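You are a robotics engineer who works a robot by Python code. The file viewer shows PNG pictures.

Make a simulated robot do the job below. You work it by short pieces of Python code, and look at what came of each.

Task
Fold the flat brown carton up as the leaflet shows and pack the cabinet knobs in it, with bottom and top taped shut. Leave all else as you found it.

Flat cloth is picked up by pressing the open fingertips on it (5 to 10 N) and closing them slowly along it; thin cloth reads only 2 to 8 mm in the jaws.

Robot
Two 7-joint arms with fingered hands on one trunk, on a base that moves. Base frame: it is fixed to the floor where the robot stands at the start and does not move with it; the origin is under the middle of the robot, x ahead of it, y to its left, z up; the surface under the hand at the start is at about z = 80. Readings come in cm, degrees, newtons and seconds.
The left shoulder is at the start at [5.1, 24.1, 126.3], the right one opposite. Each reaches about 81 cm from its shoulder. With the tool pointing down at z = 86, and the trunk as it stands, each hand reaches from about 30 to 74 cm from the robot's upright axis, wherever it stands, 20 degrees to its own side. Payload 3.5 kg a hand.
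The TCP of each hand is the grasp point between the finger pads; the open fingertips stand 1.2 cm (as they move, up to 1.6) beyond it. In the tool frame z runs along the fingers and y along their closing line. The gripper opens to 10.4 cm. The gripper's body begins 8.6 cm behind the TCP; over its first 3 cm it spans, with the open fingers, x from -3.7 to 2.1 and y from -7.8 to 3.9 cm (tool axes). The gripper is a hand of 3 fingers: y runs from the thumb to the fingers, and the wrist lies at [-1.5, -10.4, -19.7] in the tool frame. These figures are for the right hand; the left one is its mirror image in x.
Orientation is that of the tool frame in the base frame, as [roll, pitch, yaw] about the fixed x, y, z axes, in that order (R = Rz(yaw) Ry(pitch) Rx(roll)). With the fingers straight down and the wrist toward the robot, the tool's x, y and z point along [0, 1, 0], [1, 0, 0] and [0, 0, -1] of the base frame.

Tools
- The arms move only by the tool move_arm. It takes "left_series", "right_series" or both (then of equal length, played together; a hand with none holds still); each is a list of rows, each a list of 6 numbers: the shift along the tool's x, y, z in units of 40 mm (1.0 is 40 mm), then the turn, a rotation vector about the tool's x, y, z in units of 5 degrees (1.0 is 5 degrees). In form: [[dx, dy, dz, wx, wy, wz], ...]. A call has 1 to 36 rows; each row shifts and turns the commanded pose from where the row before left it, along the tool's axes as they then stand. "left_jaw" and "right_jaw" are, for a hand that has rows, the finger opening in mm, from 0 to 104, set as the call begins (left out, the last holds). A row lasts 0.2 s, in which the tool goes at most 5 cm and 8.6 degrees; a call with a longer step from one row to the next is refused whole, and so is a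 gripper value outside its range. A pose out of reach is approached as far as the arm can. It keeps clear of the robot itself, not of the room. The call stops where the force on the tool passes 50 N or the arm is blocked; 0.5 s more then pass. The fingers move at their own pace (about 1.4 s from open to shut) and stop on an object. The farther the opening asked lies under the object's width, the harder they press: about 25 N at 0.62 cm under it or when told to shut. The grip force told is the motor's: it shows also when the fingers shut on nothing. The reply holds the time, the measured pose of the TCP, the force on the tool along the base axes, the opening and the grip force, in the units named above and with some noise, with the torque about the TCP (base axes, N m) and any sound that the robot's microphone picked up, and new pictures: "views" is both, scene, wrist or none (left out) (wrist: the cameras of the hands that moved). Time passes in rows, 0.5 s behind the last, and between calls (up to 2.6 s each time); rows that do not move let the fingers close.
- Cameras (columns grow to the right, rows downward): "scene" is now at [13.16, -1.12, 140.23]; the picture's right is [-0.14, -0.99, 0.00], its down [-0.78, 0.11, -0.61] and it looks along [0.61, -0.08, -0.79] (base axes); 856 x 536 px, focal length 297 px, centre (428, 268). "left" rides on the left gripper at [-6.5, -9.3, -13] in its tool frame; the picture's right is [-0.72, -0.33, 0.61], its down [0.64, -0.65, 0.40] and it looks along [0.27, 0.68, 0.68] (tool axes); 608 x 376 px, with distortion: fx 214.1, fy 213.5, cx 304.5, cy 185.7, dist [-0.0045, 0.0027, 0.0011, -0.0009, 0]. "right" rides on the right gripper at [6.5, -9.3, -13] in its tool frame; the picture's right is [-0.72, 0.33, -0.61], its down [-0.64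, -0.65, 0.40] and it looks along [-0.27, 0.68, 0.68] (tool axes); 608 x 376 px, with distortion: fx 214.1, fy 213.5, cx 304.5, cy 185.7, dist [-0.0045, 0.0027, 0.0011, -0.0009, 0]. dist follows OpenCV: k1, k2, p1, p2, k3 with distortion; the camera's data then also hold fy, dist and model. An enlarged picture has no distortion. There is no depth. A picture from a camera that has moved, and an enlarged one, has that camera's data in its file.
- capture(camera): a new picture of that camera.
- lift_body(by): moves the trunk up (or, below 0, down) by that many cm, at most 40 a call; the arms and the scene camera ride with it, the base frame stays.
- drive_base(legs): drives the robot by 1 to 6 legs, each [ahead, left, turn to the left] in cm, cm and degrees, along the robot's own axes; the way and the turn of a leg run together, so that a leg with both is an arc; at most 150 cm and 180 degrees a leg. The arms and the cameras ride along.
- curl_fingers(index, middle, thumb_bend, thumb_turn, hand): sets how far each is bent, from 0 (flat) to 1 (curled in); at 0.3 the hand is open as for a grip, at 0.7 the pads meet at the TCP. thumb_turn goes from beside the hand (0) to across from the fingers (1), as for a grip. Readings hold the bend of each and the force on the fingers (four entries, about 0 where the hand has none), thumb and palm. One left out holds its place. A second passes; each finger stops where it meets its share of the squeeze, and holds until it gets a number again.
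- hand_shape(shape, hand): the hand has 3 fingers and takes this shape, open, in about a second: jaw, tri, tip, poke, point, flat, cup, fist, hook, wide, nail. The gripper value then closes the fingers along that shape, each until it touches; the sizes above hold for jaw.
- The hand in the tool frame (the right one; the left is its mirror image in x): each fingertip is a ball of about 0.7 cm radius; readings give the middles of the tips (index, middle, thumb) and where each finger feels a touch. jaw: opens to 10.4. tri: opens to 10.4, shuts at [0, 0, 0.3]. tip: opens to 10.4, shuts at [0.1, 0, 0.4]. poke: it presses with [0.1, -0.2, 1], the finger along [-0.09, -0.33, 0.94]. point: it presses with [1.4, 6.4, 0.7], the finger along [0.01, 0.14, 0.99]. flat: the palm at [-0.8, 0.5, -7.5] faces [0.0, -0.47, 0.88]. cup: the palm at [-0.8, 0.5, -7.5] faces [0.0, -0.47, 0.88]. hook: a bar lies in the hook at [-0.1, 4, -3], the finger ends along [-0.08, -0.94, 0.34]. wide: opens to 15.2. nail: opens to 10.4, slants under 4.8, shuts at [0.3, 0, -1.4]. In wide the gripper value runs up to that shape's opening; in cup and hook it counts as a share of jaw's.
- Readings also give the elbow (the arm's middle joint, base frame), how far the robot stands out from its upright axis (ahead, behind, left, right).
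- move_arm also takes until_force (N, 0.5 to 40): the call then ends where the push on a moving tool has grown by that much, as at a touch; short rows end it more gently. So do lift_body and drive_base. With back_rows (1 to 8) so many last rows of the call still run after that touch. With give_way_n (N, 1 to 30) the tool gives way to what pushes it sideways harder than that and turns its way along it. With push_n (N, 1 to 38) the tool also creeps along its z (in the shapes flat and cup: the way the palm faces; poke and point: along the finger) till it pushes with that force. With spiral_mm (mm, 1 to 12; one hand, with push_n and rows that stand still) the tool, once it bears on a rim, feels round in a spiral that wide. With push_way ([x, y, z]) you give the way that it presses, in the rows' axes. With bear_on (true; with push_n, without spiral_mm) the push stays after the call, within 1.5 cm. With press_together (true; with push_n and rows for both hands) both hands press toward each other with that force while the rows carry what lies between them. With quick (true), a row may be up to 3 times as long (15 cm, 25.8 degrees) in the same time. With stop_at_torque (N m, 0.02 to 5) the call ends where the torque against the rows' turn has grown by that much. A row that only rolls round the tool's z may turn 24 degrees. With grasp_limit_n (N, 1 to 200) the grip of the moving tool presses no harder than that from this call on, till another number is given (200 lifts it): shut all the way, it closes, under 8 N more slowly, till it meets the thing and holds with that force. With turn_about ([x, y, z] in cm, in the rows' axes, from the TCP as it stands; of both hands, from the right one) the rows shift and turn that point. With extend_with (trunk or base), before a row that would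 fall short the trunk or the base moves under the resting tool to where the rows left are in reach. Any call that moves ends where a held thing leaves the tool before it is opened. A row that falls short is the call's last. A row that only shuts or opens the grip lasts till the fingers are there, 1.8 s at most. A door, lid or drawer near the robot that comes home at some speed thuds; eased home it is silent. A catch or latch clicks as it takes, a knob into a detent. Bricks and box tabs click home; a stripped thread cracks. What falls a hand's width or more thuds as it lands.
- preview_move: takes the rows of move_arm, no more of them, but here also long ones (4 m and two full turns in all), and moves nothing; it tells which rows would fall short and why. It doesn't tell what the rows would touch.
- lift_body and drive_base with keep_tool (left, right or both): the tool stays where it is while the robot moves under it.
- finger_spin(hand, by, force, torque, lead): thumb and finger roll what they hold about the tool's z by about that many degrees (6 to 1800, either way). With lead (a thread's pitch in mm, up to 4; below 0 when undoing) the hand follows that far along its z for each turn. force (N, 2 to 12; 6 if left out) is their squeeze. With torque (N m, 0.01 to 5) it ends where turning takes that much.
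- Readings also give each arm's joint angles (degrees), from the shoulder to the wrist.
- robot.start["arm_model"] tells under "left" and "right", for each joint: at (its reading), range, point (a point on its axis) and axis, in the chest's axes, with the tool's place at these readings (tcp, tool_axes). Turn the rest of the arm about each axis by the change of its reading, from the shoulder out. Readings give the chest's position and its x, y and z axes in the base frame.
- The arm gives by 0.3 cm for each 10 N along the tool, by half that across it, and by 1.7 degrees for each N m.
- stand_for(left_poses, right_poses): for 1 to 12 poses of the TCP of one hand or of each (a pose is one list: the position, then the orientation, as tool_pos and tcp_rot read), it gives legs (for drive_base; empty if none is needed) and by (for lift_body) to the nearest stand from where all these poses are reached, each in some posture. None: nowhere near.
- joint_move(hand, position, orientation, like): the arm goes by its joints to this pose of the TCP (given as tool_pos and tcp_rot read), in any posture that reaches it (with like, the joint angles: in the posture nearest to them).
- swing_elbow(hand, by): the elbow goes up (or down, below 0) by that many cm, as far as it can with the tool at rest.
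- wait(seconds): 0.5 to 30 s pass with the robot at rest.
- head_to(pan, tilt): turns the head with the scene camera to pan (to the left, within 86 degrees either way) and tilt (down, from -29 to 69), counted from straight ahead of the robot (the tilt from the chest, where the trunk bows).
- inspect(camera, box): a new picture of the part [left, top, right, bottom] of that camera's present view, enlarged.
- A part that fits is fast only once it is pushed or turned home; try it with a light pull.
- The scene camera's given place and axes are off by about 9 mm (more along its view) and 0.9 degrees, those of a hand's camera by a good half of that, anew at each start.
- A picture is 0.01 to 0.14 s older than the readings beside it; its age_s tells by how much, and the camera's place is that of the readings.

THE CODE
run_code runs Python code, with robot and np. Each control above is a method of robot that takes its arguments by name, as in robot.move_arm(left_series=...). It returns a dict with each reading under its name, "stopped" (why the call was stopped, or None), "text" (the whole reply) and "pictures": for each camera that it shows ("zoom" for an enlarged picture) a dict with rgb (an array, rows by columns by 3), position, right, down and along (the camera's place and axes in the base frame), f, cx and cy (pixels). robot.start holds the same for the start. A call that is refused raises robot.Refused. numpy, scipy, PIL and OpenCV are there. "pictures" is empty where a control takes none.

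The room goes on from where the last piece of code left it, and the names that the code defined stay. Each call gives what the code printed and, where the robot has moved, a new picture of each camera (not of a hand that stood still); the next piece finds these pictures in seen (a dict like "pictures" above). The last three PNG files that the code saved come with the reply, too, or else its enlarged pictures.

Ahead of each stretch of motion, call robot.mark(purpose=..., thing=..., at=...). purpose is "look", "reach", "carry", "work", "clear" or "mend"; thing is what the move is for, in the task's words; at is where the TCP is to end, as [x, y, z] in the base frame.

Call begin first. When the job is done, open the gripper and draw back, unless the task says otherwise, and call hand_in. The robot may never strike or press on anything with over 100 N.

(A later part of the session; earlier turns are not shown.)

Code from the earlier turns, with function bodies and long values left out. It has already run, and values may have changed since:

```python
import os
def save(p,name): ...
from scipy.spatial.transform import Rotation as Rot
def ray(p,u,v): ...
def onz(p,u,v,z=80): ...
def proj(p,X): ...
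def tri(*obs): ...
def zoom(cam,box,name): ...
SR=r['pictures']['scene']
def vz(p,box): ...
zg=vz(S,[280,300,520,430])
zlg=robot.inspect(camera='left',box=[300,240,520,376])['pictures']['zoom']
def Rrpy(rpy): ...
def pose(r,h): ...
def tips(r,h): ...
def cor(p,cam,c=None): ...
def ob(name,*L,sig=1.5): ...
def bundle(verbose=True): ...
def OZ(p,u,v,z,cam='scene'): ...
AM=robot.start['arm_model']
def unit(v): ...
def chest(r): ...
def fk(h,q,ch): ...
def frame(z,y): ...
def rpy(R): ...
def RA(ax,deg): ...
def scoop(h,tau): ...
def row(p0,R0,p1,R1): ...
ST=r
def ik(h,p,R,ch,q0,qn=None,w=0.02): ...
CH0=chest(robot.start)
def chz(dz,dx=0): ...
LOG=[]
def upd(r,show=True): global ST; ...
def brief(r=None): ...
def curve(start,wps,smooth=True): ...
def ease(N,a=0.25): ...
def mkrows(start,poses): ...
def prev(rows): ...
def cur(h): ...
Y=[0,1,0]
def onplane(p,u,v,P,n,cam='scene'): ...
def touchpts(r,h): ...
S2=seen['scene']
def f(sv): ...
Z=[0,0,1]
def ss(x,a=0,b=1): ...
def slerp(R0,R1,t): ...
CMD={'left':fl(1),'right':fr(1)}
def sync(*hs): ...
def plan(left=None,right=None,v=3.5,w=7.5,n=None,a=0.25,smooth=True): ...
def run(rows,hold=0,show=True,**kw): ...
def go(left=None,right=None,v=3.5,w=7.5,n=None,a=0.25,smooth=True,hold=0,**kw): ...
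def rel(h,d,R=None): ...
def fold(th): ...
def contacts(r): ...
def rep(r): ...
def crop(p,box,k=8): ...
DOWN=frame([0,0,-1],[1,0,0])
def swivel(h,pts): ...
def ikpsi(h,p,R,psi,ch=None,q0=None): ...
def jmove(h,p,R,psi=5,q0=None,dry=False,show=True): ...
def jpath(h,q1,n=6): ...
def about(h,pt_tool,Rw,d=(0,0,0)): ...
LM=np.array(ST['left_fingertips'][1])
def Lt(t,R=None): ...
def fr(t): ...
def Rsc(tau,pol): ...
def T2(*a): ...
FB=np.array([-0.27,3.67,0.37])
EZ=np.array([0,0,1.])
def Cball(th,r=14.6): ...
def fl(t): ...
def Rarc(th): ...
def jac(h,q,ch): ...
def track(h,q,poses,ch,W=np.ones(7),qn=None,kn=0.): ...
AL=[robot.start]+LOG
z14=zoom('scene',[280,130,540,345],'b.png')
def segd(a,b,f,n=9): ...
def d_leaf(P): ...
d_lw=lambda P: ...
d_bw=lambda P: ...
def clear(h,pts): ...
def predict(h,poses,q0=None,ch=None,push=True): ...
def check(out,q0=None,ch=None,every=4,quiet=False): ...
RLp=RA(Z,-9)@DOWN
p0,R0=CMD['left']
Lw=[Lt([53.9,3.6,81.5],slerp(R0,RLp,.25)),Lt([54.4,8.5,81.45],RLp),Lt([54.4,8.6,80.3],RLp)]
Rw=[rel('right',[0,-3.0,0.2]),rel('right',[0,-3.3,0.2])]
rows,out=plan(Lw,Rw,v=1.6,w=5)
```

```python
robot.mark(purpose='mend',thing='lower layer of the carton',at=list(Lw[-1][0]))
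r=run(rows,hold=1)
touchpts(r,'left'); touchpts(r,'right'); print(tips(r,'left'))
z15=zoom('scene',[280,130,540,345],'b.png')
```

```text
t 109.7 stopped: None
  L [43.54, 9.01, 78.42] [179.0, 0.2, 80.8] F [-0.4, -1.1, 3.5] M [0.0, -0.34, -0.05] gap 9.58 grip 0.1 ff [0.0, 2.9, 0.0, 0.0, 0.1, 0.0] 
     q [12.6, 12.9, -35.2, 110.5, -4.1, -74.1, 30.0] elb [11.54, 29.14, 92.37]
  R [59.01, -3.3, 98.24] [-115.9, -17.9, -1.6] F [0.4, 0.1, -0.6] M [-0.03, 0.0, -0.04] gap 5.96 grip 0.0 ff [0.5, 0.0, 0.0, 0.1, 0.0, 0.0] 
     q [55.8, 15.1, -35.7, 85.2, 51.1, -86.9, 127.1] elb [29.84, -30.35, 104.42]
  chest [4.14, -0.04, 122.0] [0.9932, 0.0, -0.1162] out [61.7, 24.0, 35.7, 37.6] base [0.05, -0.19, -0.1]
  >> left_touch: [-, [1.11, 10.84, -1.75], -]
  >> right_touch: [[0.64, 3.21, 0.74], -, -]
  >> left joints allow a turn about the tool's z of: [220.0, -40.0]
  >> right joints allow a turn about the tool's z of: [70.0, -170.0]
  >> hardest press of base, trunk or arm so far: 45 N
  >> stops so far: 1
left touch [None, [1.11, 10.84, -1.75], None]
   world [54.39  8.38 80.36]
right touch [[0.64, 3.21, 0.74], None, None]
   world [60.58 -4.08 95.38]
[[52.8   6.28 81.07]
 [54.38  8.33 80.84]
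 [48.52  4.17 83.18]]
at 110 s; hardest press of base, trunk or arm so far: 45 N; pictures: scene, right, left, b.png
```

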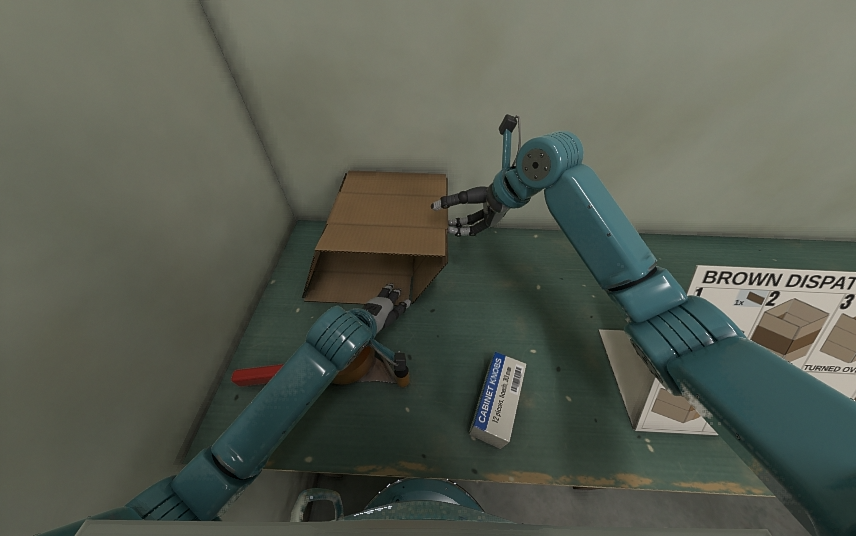

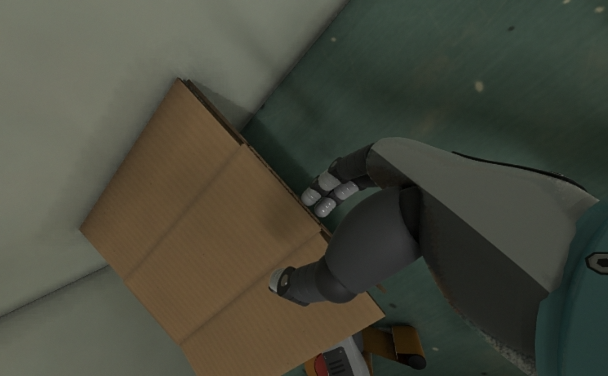

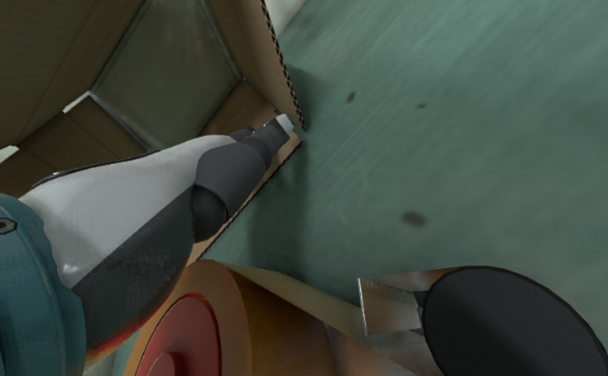

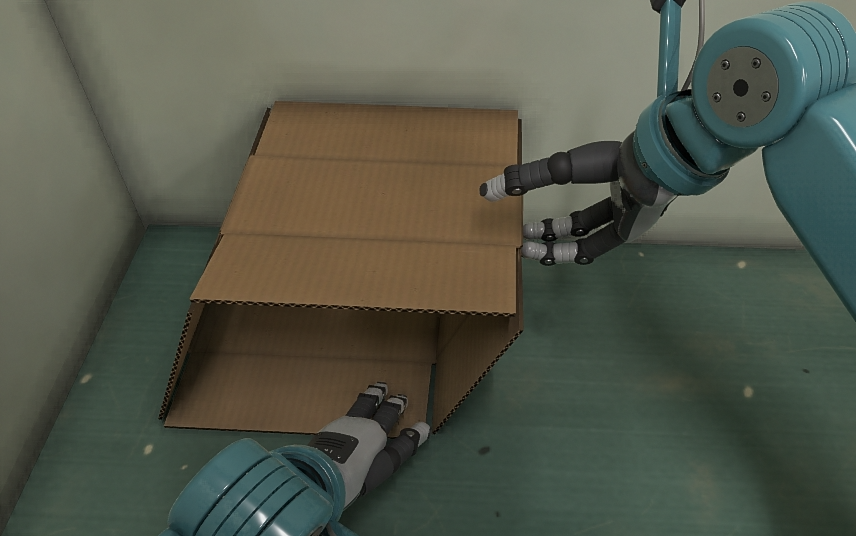

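```python
a,b,c=OZ(z15,165,426,80.3),OZ(z15,433,433,80.4),OZ(z15,437,362,80.3); print(a,b,c)
sync('right')
Hc=np.array([56.0,c[1]-0.25,80.3]); ES=np.array([0,-1.,0]); YW=np.eye(3)
def Rarc(th,H=None,r=14.6):
    t=np.radians(th); H=Hc if H is None else H
    b=H+r*(ES*np.cos(t)+EZ*np.sin(t))+1.0*(ES*np.sin(t)-EZ*np.cos(t))
    R=Rsc(np.interp(th,[50,100,145],[58,62,45]),np.interp(th,[50,145],[17,17])); return b-R@FB,R
p0,R0=CMD['left']; RL2=RA(Z,-4)@DOWN
pl=p0+R0@LM
def fl(t):
    R=slerp(R0,RL2,ss(t,.3,.85)); z=pl[2]+(81.45-pl[2])*ss(t,.25,.45)+(79.3-81.45)*ss(t,.75,1); y=pl[1]+(14.8-pl[1])*ss(t,.35,.8)
    return np.array([54.5,y,z])-R@LM,R
g=curve(CMD['right'],[Rarc(58),Rarc(53)])
rows,out=plan(fl,lambda t:g(min(1,t*2.2)),n=12,a=0); res=check(out)
robot.mark(purpose='mend',thing='lower layer of the carton',at=list(fl(1)[0]))
r=run(rows,hold=1)
touchpts(r,'left'); touchpts(r,'right'); print(tips(r,'left'),tips(r,'right'))
z15=zoom('scene',[280,130,540,345],'b.png')
```

```text
[50.42 27.62 80.3 ] [50.11  3.5  80.4 ] [58.23  3.49 80.3 ]
l 3 [43.8  9.2 78.8] [ 14  13 -35 110  -3 -76  30] psi 18 elb [12.1 28.9 92.5] wr [33.7 12.3 98.5] 
l 7 [43.8 13.4 79.5] [ 12  17 -31 114  -1 -77  30] psi 22 elb [11.1 31.3 92.8] wr [33.5 15.8 99.2] 
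l 11 [43.8 14.4 77.3] [ 10  17 -30 111  -2 -72  31] psi 22 elb [10.3 31.7 92.8] wr [33.5 16.7 97.1] 
left min clearance {'lwall': 1.4, 'leaf': 42.4, 'bwall': 37.8, 'bench': 7.2} max err 0.0 0.0
r 3 [55.3 -3.7 95.7] [ 51  18 -39  94  48 -90 132] psi 38 elb [ 28.3 -31.5 102.5] wr [ 48.2 -15.2 113.5] 
r 7 [55.3 -4.7 94.6] [ 50  19 -39  94  48 -89 131] psi 39 elb [ 27.8 -32.1 102.2] wr [ 48.2 -16.  112.6] 
r 11 [55.3 -4.7 94.6] [ 50  19 -39  94  48 -89 131] psi 39 elb [ 27.8 -32.1 102.2] wr [ 48.2 -16.  112.6] 
right min clearance {'lwall': 47.3, 'leaf': 3.6, 'bwall': 20.0, 'bench': 15.4} max err 0.0 0.0
arm-arm 22.4
t 112.8 stopped: None
  L [43.89, 14.14, 77.99] [177.5, 0.5, 86.0] F [-3.9, 0.9, 10.5] M [-0.09, -0.97, 0.04] gap 0.01 grip 0.1 ff [2.6, 6.6, 0.0, 0.1, 1.7, 0.1] 
     q [9.0, 17.8, -30.1, 112.6, -2.9, -70.7, 32.2] elb [9.52, 31.96, 92.56]
  R [55.33, -4.64, 94.8] [-122.1, -17.1, -0.1] F [0.2, -0.4, -0.3] M [0.03, 0.02, 0.0] gap 5.98 grip 0.1 ff [0.3, 0.0, 0.0, 0.0, 0.0, 0.0] 
     q [50.3, 18.6, -38.4, 94.4, 47.0, -90.3, 131.1] elb [27.96, -32.06, 102.11]
  chest [4.1, 0.1, 121.84] [0.9933, 0.0, -0.1157] out [57.9, 24.0, 38.7, 39.3] base [0.05, -0.19, -0.1]
  >> left_touch: [[-1.05, 9.65, -1.96], [1.09, 10.93, -1.87], [-1.5, -1.19, -7.55]]
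  >> right_touch: [[0.65, 3.1, 0.6], -, -]
  >> left joints allow a turn about the tool's z of: [220.0, -40.0]
  >> right joints allow a turn about the tool's z of: [100.0, -200.0]
  >> hardest press of base, trunk or arm so far: 45 N
  >> stops so far: 1
left touch [[-1.05, 9.65, -1.96], [1.09, 10.93, -1.87], [-1.5, -1.19, -7.55]]
   world [53.35 12.45 80.38]
   world [54.78 14.49 80.33]
   world [42.28 12.81 85.49]
right touch [[0.65, 3.1, 0.6], None, None]
   world [56.82 -5.78 92.18]
[[53.32 12.42 80.92]
 [54.8  14.52 80.91]
 [49.16  9.8  82.92]] [[56.86 -6.31 91.83]
 [55.22 -6.23 91.27]
 [54.47 -2.35 97.71]]
at 113 s; hardest press of base, trunk or arm so far: 45 N; pictures: scene, right, left, b.png
```

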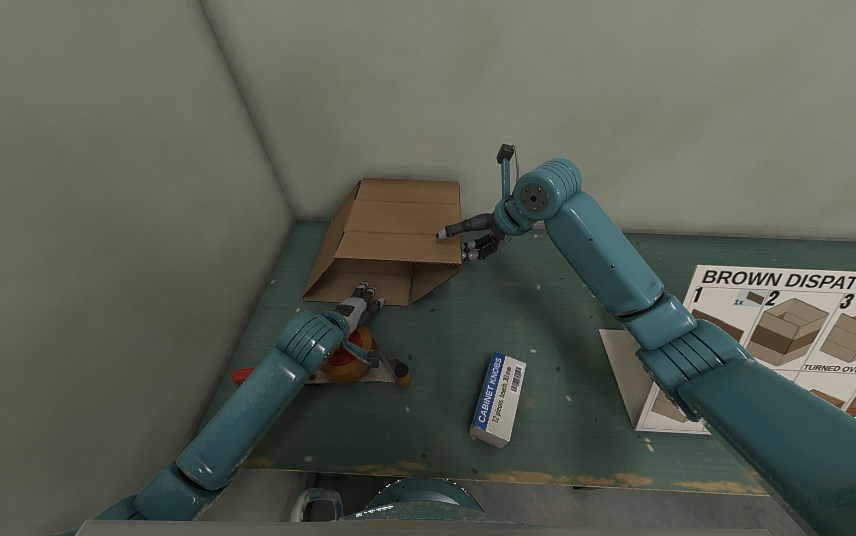

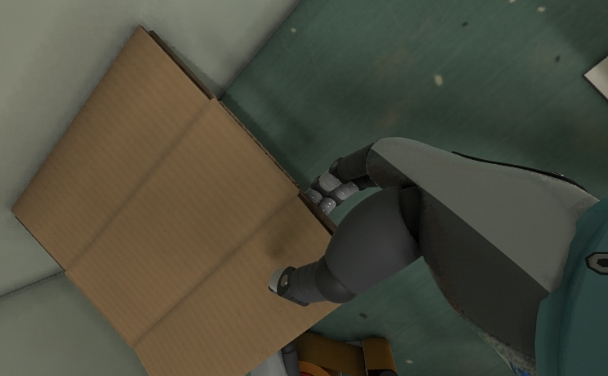

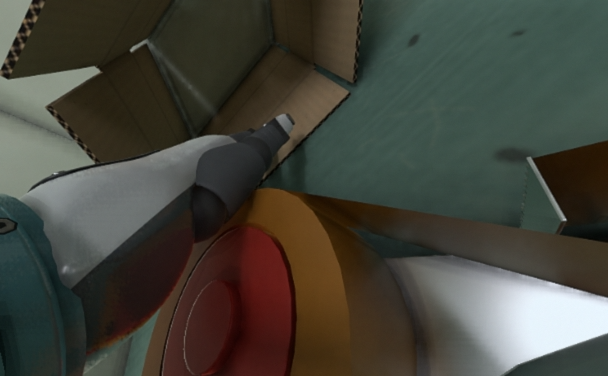

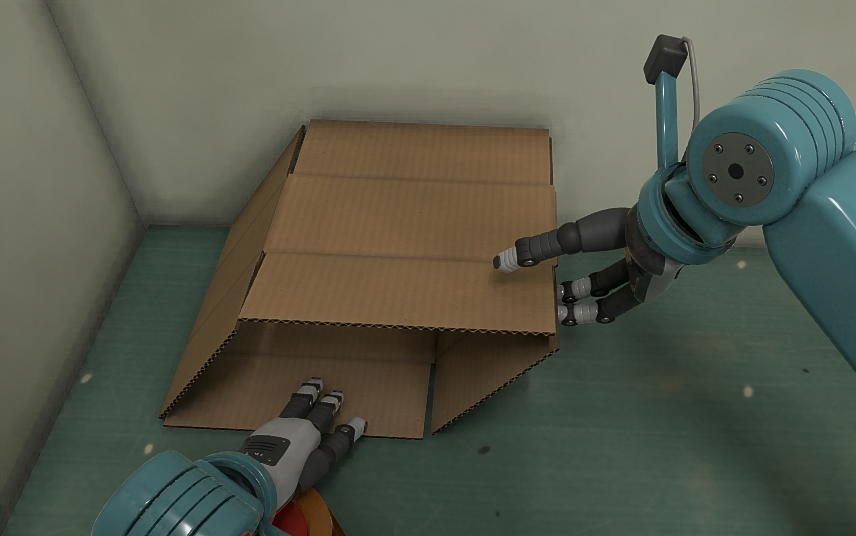

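```python
sync('right')
p0,R0=CMD['left']; l0=p0+R0@LM
r=go(left=[(l0+[0,0,-0.1]-RA(Y,5)@R0@LM,RA(Y,5)@R0)],n=2,a=0,show=False); print(r['left_finger forces'],r['left_ft_force'],r['left_elbow'])
p0,R0=CMD['left']; l0=p0+R0@LM; DR=np.array([-3.5,-18,0]); H0=Hc.copy()
def fl(t):
    R=RA(Z,-6*t)@R0; return l0+DR*t-R@LM,R
def fr(t): return Rarc(53+92*t,H0+DR*t)
rows,out=plan(fl,fr,v=1.6,w=5); print(len(rows['left'])); res=check(out)
robot.mark(purpose='work',thing='flat brown carton',at=list(fl(1)[0]))
r=run(rows,hold=3)
touchpts(r,'left'); touchpts(r,'right'); print(tips(r,'left'),tips(r,'right'))
z16=zoom('scene',[300,150,560,365],'b.png')
```

```text
[0.6, 10.7, 0.1, 0.0, 0.1, 0.1] [-1.4, 0.0, 10.9] [11.42, 31.67, 93.06]
14
l 3 [42.8 10.4 78.2] [ 14  12 -34 110  -1 -81  31] psi 18 elb [12.4 29.  92.4] wr [34.3 12.8 98.7] 
l 7 [41.6  4.5 78.2] [ 19  10 -45 107  -4 -83  40] psi 20 elb [14.7 27.4 92.8] wr [33.2  7.3 98.7] 
l 11 [40.5 -1.2 78.2] [ 29   9 -60 101  -1 -85  53] psi 29 elb [19.1 26.2 94.3] wr [32.2  1.9 98.7] 
l 13 [40.2 -2.4 78.2] [ 34   9 -67 100   2 -85  58] psi 35 elb [21.1 26.3 95.4] wr [31.9  0.7 98.7] 
left min clearance {'lwall': 1.9, 'leaf': 31.0, 'bwall': 36.7, 'bench': 6.5} max err 0.0 0.0
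r 3 [54.4 -4.3 97.4] [ 51  19 -36  97  50 -93 132] psi 38 elb [ 28.2 -32.1 102.6] wr [ 47.5 -16.1 115.1] 
r 7 [53.2 -2.5 97.8] [ 52  17 -38 100  48 -95 136] psi 37 elb [ 28.4 -31.1 102.4] wr [ 46.2 -14.1 115.6] 
r 11 [52.2 -1.  93.7] [ 53  13 -47  98  38 -99 143] psi 40 elb [ 28.9 -28.8 102.2] wr [ 44.6  -8.5 113.3] 
r 13 [51.9 -1.  92.3] [  52   13  -49   98   35 -100  144] psi 41 elb [ 28.7 -28.5 102. ] wr [ 44.2  -7.6 112.3] 
right min clearance {'lwall': 39.9, 'leaf': 3.4, 'bwall': 22.1, 'bench': 15.2} max err 0.0 0.0
arm-arm 7.3
t 117.6 stopped: None
  L [40.65, -2.33, 78.97] [-178.7, 0.2, 82.1] F [1.9, 9.2, 13.9] M [-0.17, -1.52, 0.99] gap 0.01 grip 0.1 ff [0.1, 14.3, 0.0, 0.1, 0.0, 0.0] 
     q [22.5, 3.5, -54.6, 101.6, -11.0, -83.6, 47.4] elb [15.98, 23.65, 93.17]
  R [51.76, -1.42, 92.98] [-135.6, -17.7, -0.1] F [-0.1, -7.2, 17.4] M [-0.45, 0.14, 0.05] gap 5.74 grip 0.0 ff [0.0, 17.2, 0.0, 0.1, 0.0, 0.1] 
     q [52.7, 13.1, -49.6, 98.3, 35.5, -100.2, 144.1] elb [28.68, -28.75, 102.47]
  chest [4.05, -0.06, 121.99] [0.9934, 0.0, -0.1144] out [54.3, 24.0, 30.8, 35.5] base [0.05, -0.19, -0.1]
  >> left_mean force: [1.39, 8.77, 14.58]
  >> left_touch: [-, [1.14, 10.55, -1.65], -]
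  >> right_mean force: [0.81, -6.01, 14.12]
  >> right_touch: [-, [-1.48, 2.99, 1.04], -]
  >> left joints allow a turn about the tool's z of: [100.0, -20.0]
  >> right joints allow a turn about the tool's z of: [50.0, -360.0]
  >> hardest press of base, trunk or arm so far: 45 N
  >> stops so far: 1
left touch [None, [1.14, 10.55, -1.65], None]
   world [51.29 -2.65 80.38]
right touch [None, [-1.48, 2.99, 1.04], None]
   world [51.21 -2.83 89.83]
[[49.99 -4.91 81.15]
 [51.29 -2.58 80.68]
 [45.92 -7.08 83.5 ]] [[53.21 -3.74 90.42]
 [51.46 -3.48 90.29]
 [51.06  1.51 95.3 ]]
at 118 s; hardest press of base, trunk or arm so far: 45 N; pictures: scene, right, left, b.png
```

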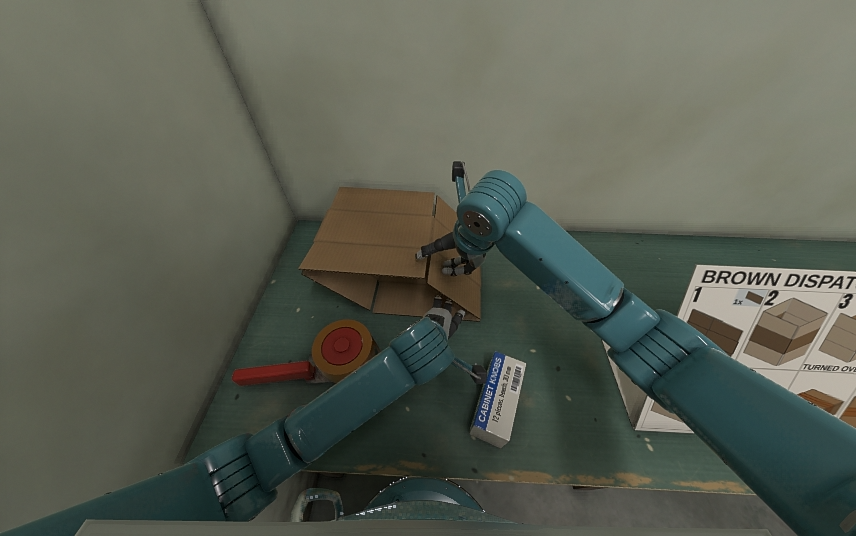

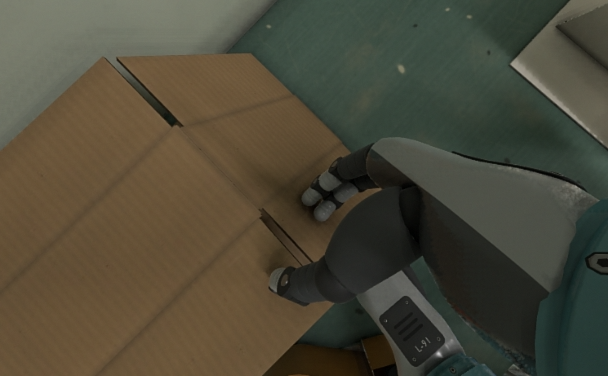

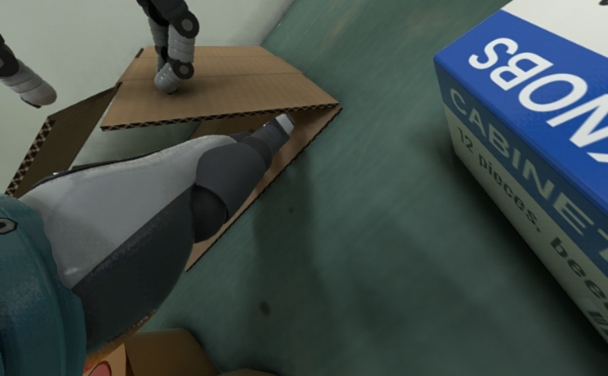

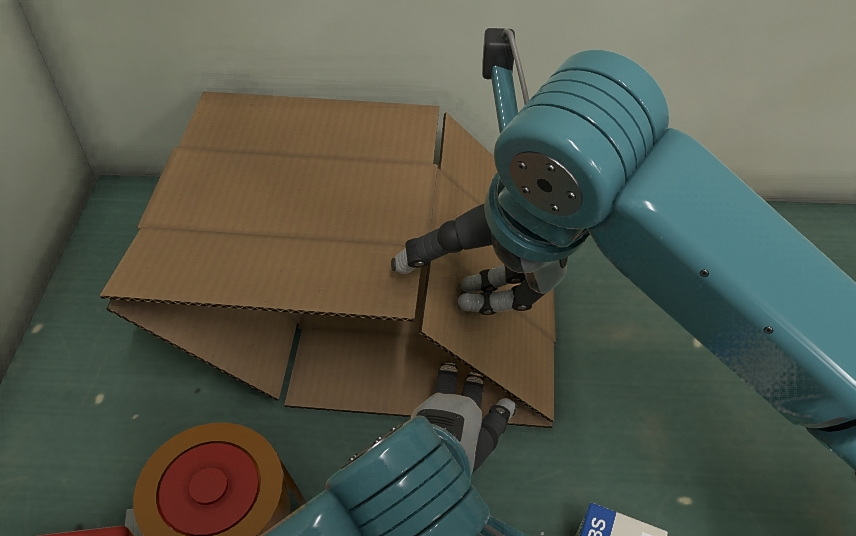

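```python
import inspect as _i
print(brief() if callable(brief) else '')
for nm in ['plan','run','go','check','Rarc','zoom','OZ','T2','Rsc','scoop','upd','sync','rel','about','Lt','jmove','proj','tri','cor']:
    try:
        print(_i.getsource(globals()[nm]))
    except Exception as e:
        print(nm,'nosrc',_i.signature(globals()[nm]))
z17=zoom('scene',[300,150,560,365],'z17')
cl=robot.capture(camera='left'); cr=robot.capture(camera='right')
save(cl['pictures']['left'],'cl') if False else None
```

```text
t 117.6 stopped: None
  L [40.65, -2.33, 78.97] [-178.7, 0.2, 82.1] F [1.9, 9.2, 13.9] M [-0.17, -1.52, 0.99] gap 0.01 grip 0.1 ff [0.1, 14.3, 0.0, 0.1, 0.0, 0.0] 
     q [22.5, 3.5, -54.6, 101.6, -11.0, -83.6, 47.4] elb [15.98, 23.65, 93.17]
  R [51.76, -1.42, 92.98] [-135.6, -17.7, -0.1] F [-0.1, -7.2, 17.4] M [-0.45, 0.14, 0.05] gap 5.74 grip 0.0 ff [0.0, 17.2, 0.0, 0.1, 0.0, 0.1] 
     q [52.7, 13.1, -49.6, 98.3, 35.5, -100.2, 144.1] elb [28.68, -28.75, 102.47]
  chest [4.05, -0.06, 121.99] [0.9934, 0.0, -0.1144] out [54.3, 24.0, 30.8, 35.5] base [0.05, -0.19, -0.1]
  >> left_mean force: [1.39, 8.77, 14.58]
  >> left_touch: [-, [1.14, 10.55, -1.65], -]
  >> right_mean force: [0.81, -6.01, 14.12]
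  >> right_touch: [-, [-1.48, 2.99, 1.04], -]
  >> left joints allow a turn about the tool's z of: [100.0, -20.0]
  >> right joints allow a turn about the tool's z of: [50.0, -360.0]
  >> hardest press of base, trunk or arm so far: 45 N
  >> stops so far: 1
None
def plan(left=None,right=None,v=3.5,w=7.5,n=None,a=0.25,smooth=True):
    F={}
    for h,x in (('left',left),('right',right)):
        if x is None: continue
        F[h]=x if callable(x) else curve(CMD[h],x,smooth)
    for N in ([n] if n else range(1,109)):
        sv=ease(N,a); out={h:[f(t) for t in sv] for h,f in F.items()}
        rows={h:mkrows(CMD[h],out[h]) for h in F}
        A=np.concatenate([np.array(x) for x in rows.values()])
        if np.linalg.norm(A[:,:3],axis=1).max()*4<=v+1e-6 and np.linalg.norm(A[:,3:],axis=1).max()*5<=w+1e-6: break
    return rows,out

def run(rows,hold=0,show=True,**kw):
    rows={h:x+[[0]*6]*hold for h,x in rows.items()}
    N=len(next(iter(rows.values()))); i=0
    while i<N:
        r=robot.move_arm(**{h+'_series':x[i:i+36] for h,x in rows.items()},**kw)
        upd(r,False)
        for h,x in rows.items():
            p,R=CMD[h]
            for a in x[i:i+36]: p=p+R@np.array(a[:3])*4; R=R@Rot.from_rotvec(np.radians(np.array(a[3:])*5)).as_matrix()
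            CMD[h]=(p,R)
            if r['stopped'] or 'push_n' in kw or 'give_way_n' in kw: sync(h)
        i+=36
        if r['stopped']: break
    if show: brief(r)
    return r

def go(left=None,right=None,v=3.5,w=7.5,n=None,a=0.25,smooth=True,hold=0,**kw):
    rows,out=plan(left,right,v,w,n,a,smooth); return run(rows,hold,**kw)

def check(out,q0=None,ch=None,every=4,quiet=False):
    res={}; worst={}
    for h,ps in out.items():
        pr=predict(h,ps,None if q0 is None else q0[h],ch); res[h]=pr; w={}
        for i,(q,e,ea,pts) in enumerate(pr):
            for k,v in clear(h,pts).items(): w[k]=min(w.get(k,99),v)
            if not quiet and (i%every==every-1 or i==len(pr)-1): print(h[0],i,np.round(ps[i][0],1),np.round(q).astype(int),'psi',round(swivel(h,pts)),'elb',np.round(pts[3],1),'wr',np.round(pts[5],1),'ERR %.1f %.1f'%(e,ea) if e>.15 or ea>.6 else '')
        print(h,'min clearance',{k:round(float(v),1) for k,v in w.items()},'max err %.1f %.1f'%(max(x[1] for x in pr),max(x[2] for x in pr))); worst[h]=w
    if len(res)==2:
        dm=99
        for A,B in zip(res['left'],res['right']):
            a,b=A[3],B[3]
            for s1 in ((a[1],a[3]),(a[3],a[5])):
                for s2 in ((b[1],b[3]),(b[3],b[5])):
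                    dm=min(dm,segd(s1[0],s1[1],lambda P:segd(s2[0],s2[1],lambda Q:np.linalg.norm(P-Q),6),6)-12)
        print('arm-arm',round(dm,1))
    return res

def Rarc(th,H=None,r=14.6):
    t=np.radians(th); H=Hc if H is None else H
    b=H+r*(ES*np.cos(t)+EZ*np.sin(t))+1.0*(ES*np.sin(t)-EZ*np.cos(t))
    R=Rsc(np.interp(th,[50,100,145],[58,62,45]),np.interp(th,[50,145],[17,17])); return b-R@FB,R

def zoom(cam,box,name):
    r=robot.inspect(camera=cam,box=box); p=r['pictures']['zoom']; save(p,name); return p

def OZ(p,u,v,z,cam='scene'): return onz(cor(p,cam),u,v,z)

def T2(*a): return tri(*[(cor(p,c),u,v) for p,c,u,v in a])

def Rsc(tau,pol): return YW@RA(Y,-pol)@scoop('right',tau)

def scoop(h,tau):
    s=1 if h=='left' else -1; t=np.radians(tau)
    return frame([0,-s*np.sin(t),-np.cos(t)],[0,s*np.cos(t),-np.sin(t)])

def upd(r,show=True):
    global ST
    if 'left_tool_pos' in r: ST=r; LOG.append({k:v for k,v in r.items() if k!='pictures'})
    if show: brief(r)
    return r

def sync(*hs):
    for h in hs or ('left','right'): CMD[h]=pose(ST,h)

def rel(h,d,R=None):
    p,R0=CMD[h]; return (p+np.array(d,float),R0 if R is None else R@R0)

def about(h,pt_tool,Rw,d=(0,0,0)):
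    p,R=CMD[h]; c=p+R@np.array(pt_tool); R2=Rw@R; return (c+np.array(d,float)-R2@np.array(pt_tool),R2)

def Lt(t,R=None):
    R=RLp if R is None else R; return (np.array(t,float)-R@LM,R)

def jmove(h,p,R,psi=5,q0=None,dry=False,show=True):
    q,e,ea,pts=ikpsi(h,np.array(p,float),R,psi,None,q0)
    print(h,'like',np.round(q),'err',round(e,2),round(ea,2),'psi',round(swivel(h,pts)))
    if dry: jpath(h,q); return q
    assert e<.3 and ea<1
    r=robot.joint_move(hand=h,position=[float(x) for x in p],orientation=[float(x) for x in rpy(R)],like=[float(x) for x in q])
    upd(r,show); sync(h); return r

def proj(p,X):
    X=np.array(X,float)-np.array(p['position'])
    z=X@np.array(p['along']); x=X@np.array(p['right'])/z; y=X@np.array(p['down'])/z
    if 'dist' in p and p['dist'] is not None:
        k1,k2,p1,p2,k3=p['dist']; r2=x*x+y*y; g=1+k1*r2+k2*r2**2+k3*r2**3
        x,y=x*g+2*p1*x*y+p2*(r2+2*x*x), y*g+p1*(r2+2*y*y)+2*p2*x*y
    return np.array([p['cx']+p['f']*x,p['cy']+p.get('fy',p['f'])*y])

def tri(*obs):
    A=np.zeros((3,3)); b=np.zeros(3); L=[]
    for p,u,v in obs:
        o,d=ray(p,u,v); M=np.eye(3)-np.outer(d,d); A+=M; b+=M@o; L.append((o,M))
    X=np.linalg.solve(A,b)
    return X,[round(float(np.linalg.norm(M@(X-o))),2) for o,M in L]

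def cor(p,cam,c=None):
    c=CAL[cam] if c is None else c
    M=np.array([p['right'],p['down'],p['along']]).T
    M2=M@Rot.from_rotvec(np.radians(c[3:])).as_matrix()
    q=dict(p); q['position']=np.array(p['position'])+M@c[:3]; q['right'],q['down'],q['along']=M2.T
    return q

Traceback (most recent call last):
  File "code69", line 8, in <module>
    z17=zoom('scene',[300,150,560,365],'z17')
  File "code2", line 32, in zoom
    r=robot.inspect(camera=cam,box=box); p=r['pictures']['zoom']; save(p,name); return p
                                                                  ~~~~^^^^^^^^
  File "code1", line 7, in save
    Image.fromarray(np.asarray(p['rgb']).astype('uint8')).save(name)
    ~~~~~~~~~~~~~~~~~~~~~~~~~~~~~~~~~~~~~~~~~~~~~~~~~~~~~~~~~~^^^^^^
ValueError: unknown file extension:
at 118 s; hardest press of base, trunk or arm so far: 45 N; pictures: 199_zoom.png
```

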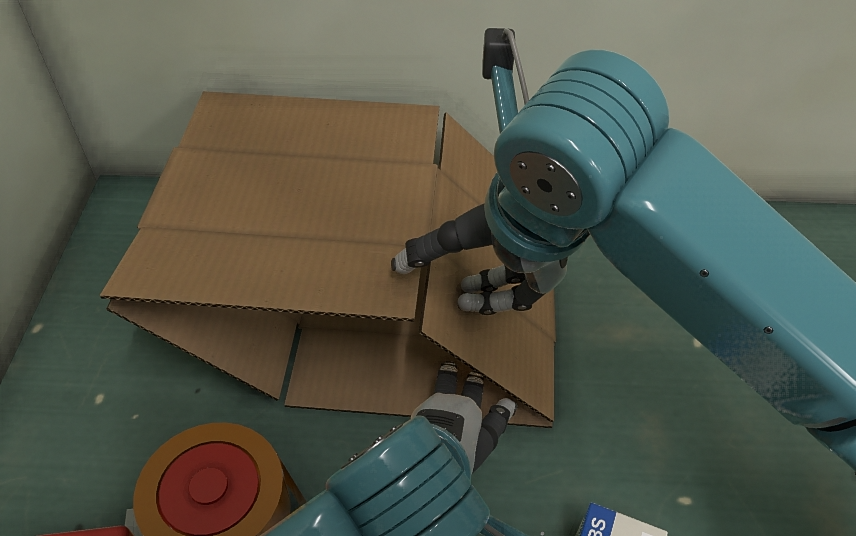

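```python
print(H0,DR,Hc,ES,EZ,FB)
print(CMD['right'][0],rpy(CMD['right'][1]),CMD['left'][0],rpy(CMD['left'][1]))
H=H0+DR
for th in [145,140,135,130,120,100,90,80,70]:
    p,R=Rarc(th,H); print(th,np.round(p,1),np.round(rpy(R)),np.round(p+R@FB,1))
z17=zoom('scene',[300,150,560,365],'z17.png')
for nm,(u,v,z) in dict(Dnr=(553,427,80.2),Dnl=(285,406,80.2)).items(): print(nm,np.round(OZ(z17,u,v,z),1))
```

```text
[56.    3.24 80.3 ] [ -3.5 -18.    0. ] [56.    3.24 80.3 ] [ 0. -1.  0.] [0. 0. 1.] [-0.27  3.67  0.37]
[51.92 -1.04 92.3 ] [-135.  -17.    0.] [40.2  -2.43 78.17] [-175.01    0.35   80.02]
145 [51.9 -1.  92.3] [-135.  -17.    0.] [52.5 -3.4 89.5]
140 [51.9 -2.  93.3] [-133.  -17.    0.] [52.5 -4.2 90.5]
135 [51.9 -3.  94.3] [-131.  -17.    0.] [52.5 -5.1 91.3]
130 [51.9 -4.1 95.1] [-129.  -17.    0.] [52.5 -6.1 92.1]
120 [51.8 -6.5 96.6] [-126.  -17.    0.] [52.5 -8.3 93.4]
100 [ 51.8 -11.8  98.2] [-118.  -17.    0.] [ 52.5 -13.2  94.9]
90 [ 51.8 -14.3  98.2] [-119.  -17.    0.] [ 52.5 -15.8  94.9]
80 [ 51.8 -16.8  97.8] [-120.  -17.    0.] [ 52.5 -18.3  94.5]
70 [ 51.8 -19.2  97. ] [-120.  -17.    0.] [ 52.5 -20.7  93.7]
Dnr [ 46.  -11.4  80.2]
Dnl [47.6 12.  80.2]
at 118 s; hardest press of base, trunk or arm so far: 45 N; pictures: z17.png
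```

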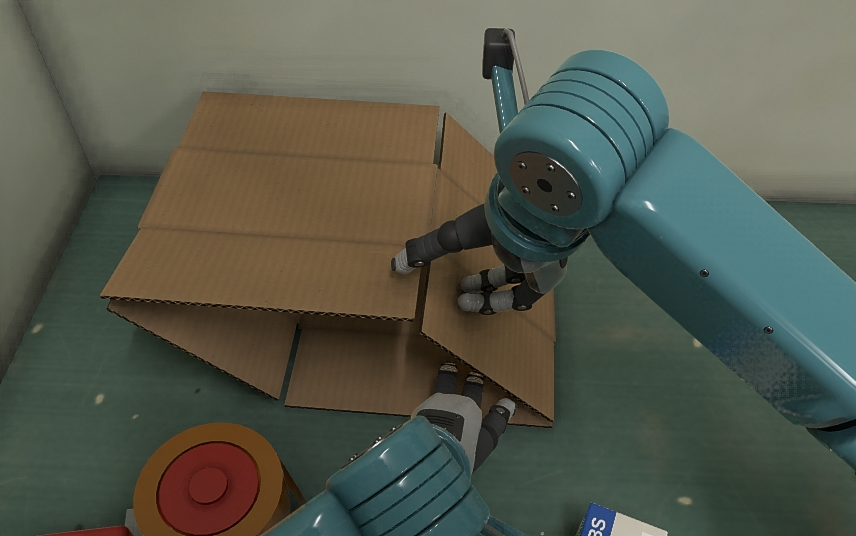

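```python
H=np.array([52.5,-12.0,80.3])
p0,R0=CMD['right']
pa,Ra=Rarc(138,H,13.2); off=p0-pa
def fr_(t):
    th=138+(72-138)*t
    p,R=Rarc(th,H,13.2+1.4*ss(t,0,0.6))
    return p+off*(1-ss(t,0,0.4)), slerp(R0,R,ss(t,0,0.3))
rows,out=plan(right=fr_,v=1.6,w=4)
print(len(rows['right'])); res=check(out,every=3)
```

```text
15
r 2 [51.9 -2.6 94. ] [  52   16  -47  100   39 -100  142] psi 41 elb [ 28.5 -30.2 102.3] wr [ 44.3 -10.1 113.7] 
r 5 [51.8 -5.7 96.9] [ 49  22 -38 105  49 -96 137] psi 40 elb [ 26.9 -33.9 102.2] wr [ 44.7 -16.6 115.1] 
r 8 [51.8 -9.8 98.3] [ 46  28 -31 106  57 -93 131] psi 40 elb [ 25.2 -37.1 102.3] wr [ 44.9 -22.2 115.5] 
r 11 [ 51.8 -13.8  97.9] [ 44  33 -28 107  59 -93 127] psi 43 elb [ 23.9 -39.4 102.7] wr [ 44.8 -25.8 115.4] 
r 14 [ 51.8 -15.9  97.2] [ 43  36 -27 106  61 -92 125] psi 44 elb [ 23.  -40.6 102.9] wr [ 44.8 -27.7 114.9] 
right min clearance {'lwall': 40.1, 'leaf': 2.1, 'bwall': 25.0, 'bench': 15.3} max err 0.0 0.0
at 118 s; hardest press of base, trunk or arm so far: 45 N; pictures: none, as the robot has not moved
```

```python
def fr_(t):
    th=138+(77-138)*t
    p,R=Rarc(th,H,13.2+1.4*ss(t,0,0.6))
    return p+off*(1-ss(t,0,0.4)), slerp(R0,R,ss(t,0,0.3))
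rows,out=plan(right=fr_,v=1.6,w=4)
res=check(out,quiet=True)
robot.mark(purpose='work',thing='carton: let the opened tube come back to square',at=[float(x) for x in out['right'][-1][0]])
r=run(rows)
z18=zoom('scene',[300,120,600,365],'z18.png')
```

```text
right min clearance {'lwall': 40.1, 'leaf': 2.6, 'bwall': 25.0, 'bench': 15.3} max err 0.0 0.0
t 121.0 stopped: None
  L [40.54, -2.55, 79.08] [-178.6, 0.3, 80.4] F [0.9, 2.7, 14.6] M [-0.15, -1.54, 0.22] gap 0.01 grip 0.1 ff [0.0, 14.6, 0.0, 0.0, 0.0, 0.0] 
     q [22.7, 3.6, -54.8, 101.8, -10.1, -83.1, 46.4] elb [16.13, 23.44, 93.38]
  R [51.55, -14.84, 97.32] [-119.5, -17.1, 0.0] F [-0.1, -0.1, 0.3] M [-0.01, 0.0, 0.02] gap 6.02 grip 0.0 ff [0.1, 0.0, 0.1, 0.1, 0.0, 0.0] 
     q [42.9, 34.3, -26.9, 106.5, 60.0, -92.4, 125.8] elb [23.55, -39.93, 102.58]
  chest [4.14, 0.0, 122.06] [0.9933, 0.0, -0.1154] out [54.5, 24.0, 30.9, 47.5] base [0.05, -0.19, -0.1]
  >> left_touch: [-, [1.16, 10.59, -1.64], -]
  >> right joints allow a turn about the tool's z of: [70.0, -80.0]
  >> hardest press of base, trunk or arm so far: 45 N
  >> stops so far: 1
at 121 s; hardest press of base, trunk or arm so far: 45 N; pictures: scene, right, left, z18.png
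```

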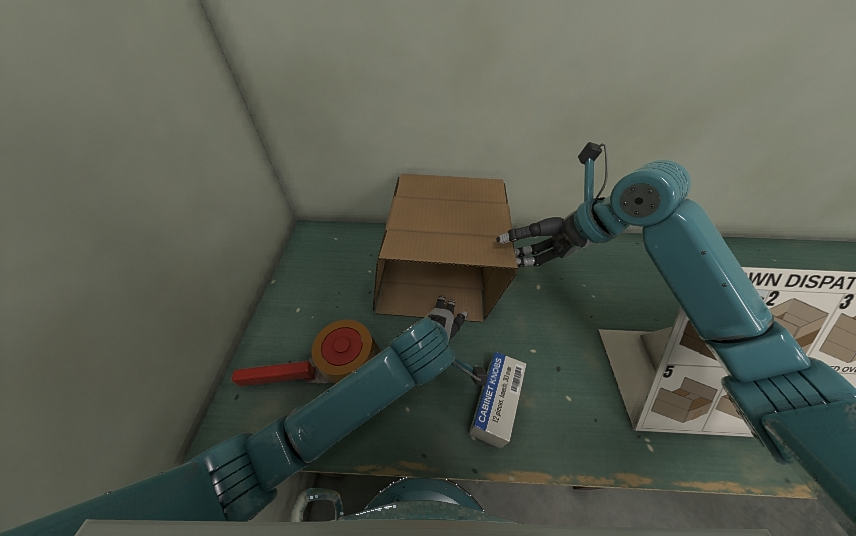

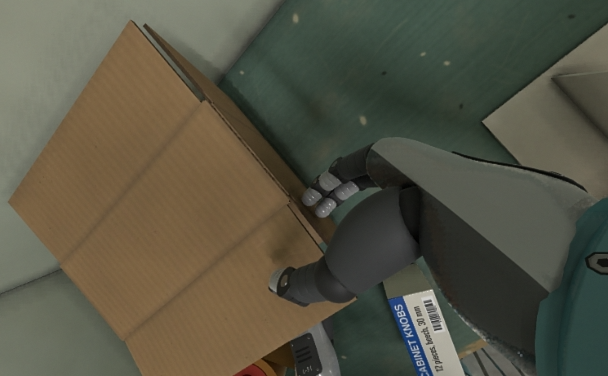

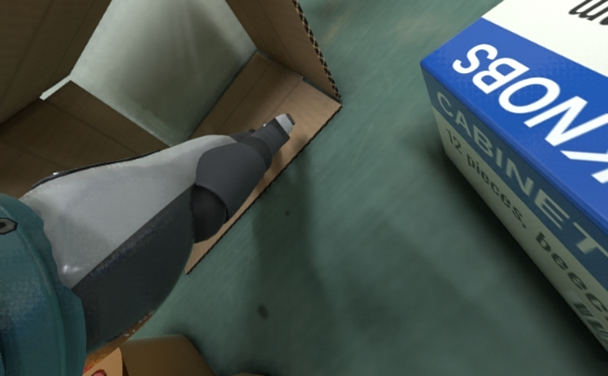

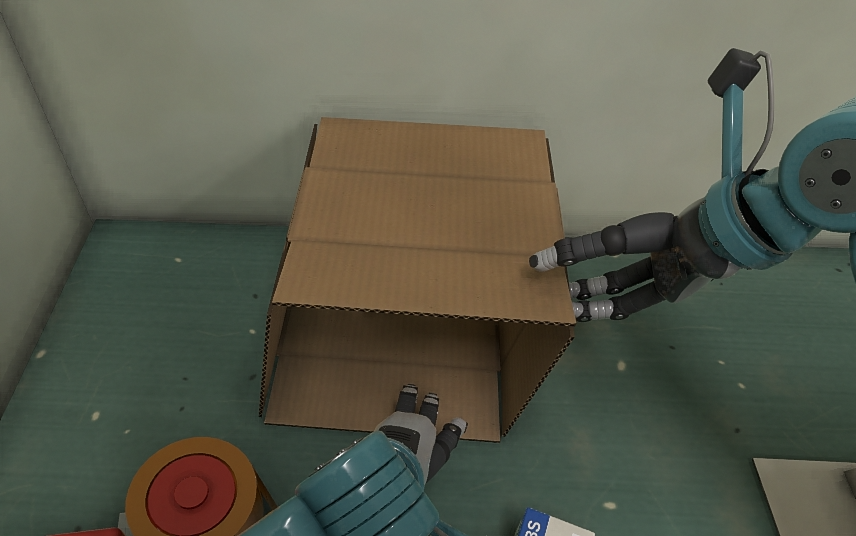

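```python
for nm,(u,v,z) in dict(Dnl=(264,423,80.3),Dnr=(500,441,80.3),Bfl=(321,118,97),Bfr=(545,130,97),Bc1l=(305,167,97),Bc1r=(554,182,97),Bc2l=(288,239,97),Bnl=(273,302,98.3),Bnr=(576,324,98.3),Ctop=(573,338,96.7),Cbot=(503,436,80.6),Atop=(269,312,96.7),Abot=(260,416,80.6)).items(): print(nm,np.round(OZ(z18,u,v,z),1))
zr=zoom('right',[0,0,380,376],'zr.png')
z19=zoom('scene',[355,160,535,335],'z19.png')
```

```text
Dnl [47.5 11.5 80.3]
Dnr [ 46.  -11.9  80.3]
Bfl [75.1  6.8 97. ]
Bfr [ 73.7 -17.   97. ]
Bc1l [66.7  7.7 97. ]
Bc1r [ 65.1 -16.6  97. ]
Bc2l [56.5  8.4 97. ]
Bnl [47.9  8.6 98.3]
Bnr [ 46.2 -15.   98.3]
Ctop [ 46.1 -15.2  96.7]
Cbot [ 46.4 -12.2  80.6]
Atop [48.2  9.1 96.7]
Abot [48.1 11.9 80.6]
at 121 s; hardest press of base, trunk or arm so far: 45 N; pictures: zr.png, z19.png
```

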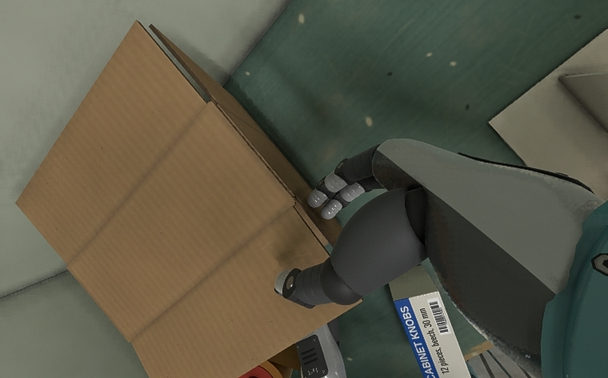

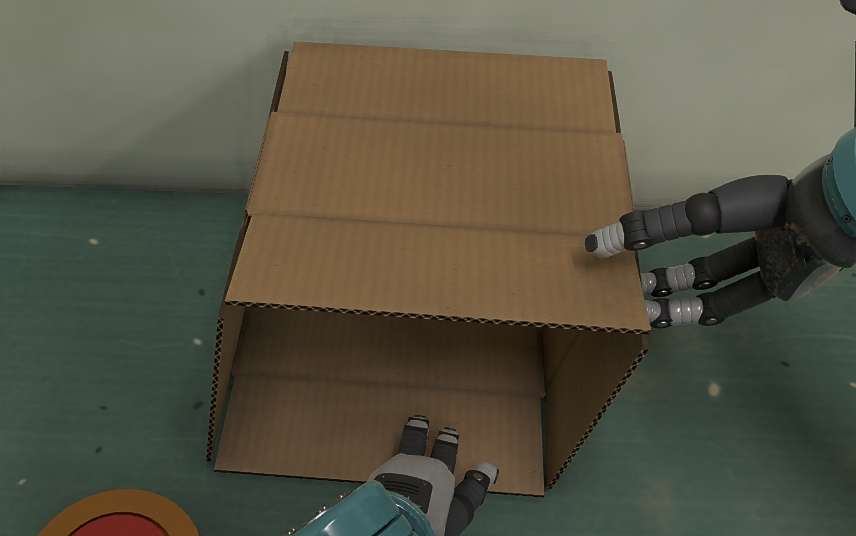

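```python
save(zg,'old_zg.png'); save(zlg,'old_zlg.png')
zlf=zoom('scene',[630,260,856,445],'zlf.png')
print(CH0)
```

```text
Traceback (most recent call last):
  File "code76", line 1, in <module>
    save(zg,'old_zg.png'); save(zlg,'old_zlg.png')
    ~~~~^^^^^^^^^^^^^^^^^
  File "code1", line 7, in save
    Image.fromarray(np.asarray(p['rgb']).astype('uint8')).save(name)
                               ~^^^^^^^
KeyError: 'rgb'
at 121 s; hardest press of base, trunk or arm so far: 45 N; pictures: none, as the robot has not moved
```

```python
print(sorted(os.listdir('.'))[-200:]); print(os.getcwd())
print(CH0)
zg2=zoom('scene',[225,305,405,415],'zg2.png')
```

```text
['.link', '.mark', '.new', '.shown', 'a.png', 'b.png', 'c.png', 'carton.png', 'd.png', 'gun.png', 'leaf.png', 'now.json', 'pics', 'printed.txt', 'z17.png', 'z18.png', 'z19.png', 'zr.png']
/workdir/runs/start0
(array([  2.97,   0.1 , 126.5 ]), array([[ 1.  ,  0.  ,  0.09],
       [ 0.  ,  1.  ,  0.  ],
       [-0.09,  0.  ,  1.  ]]))
at 121 s; hardest press of base, trunk or arm so far: 45 N; pictures: zg2.png
```

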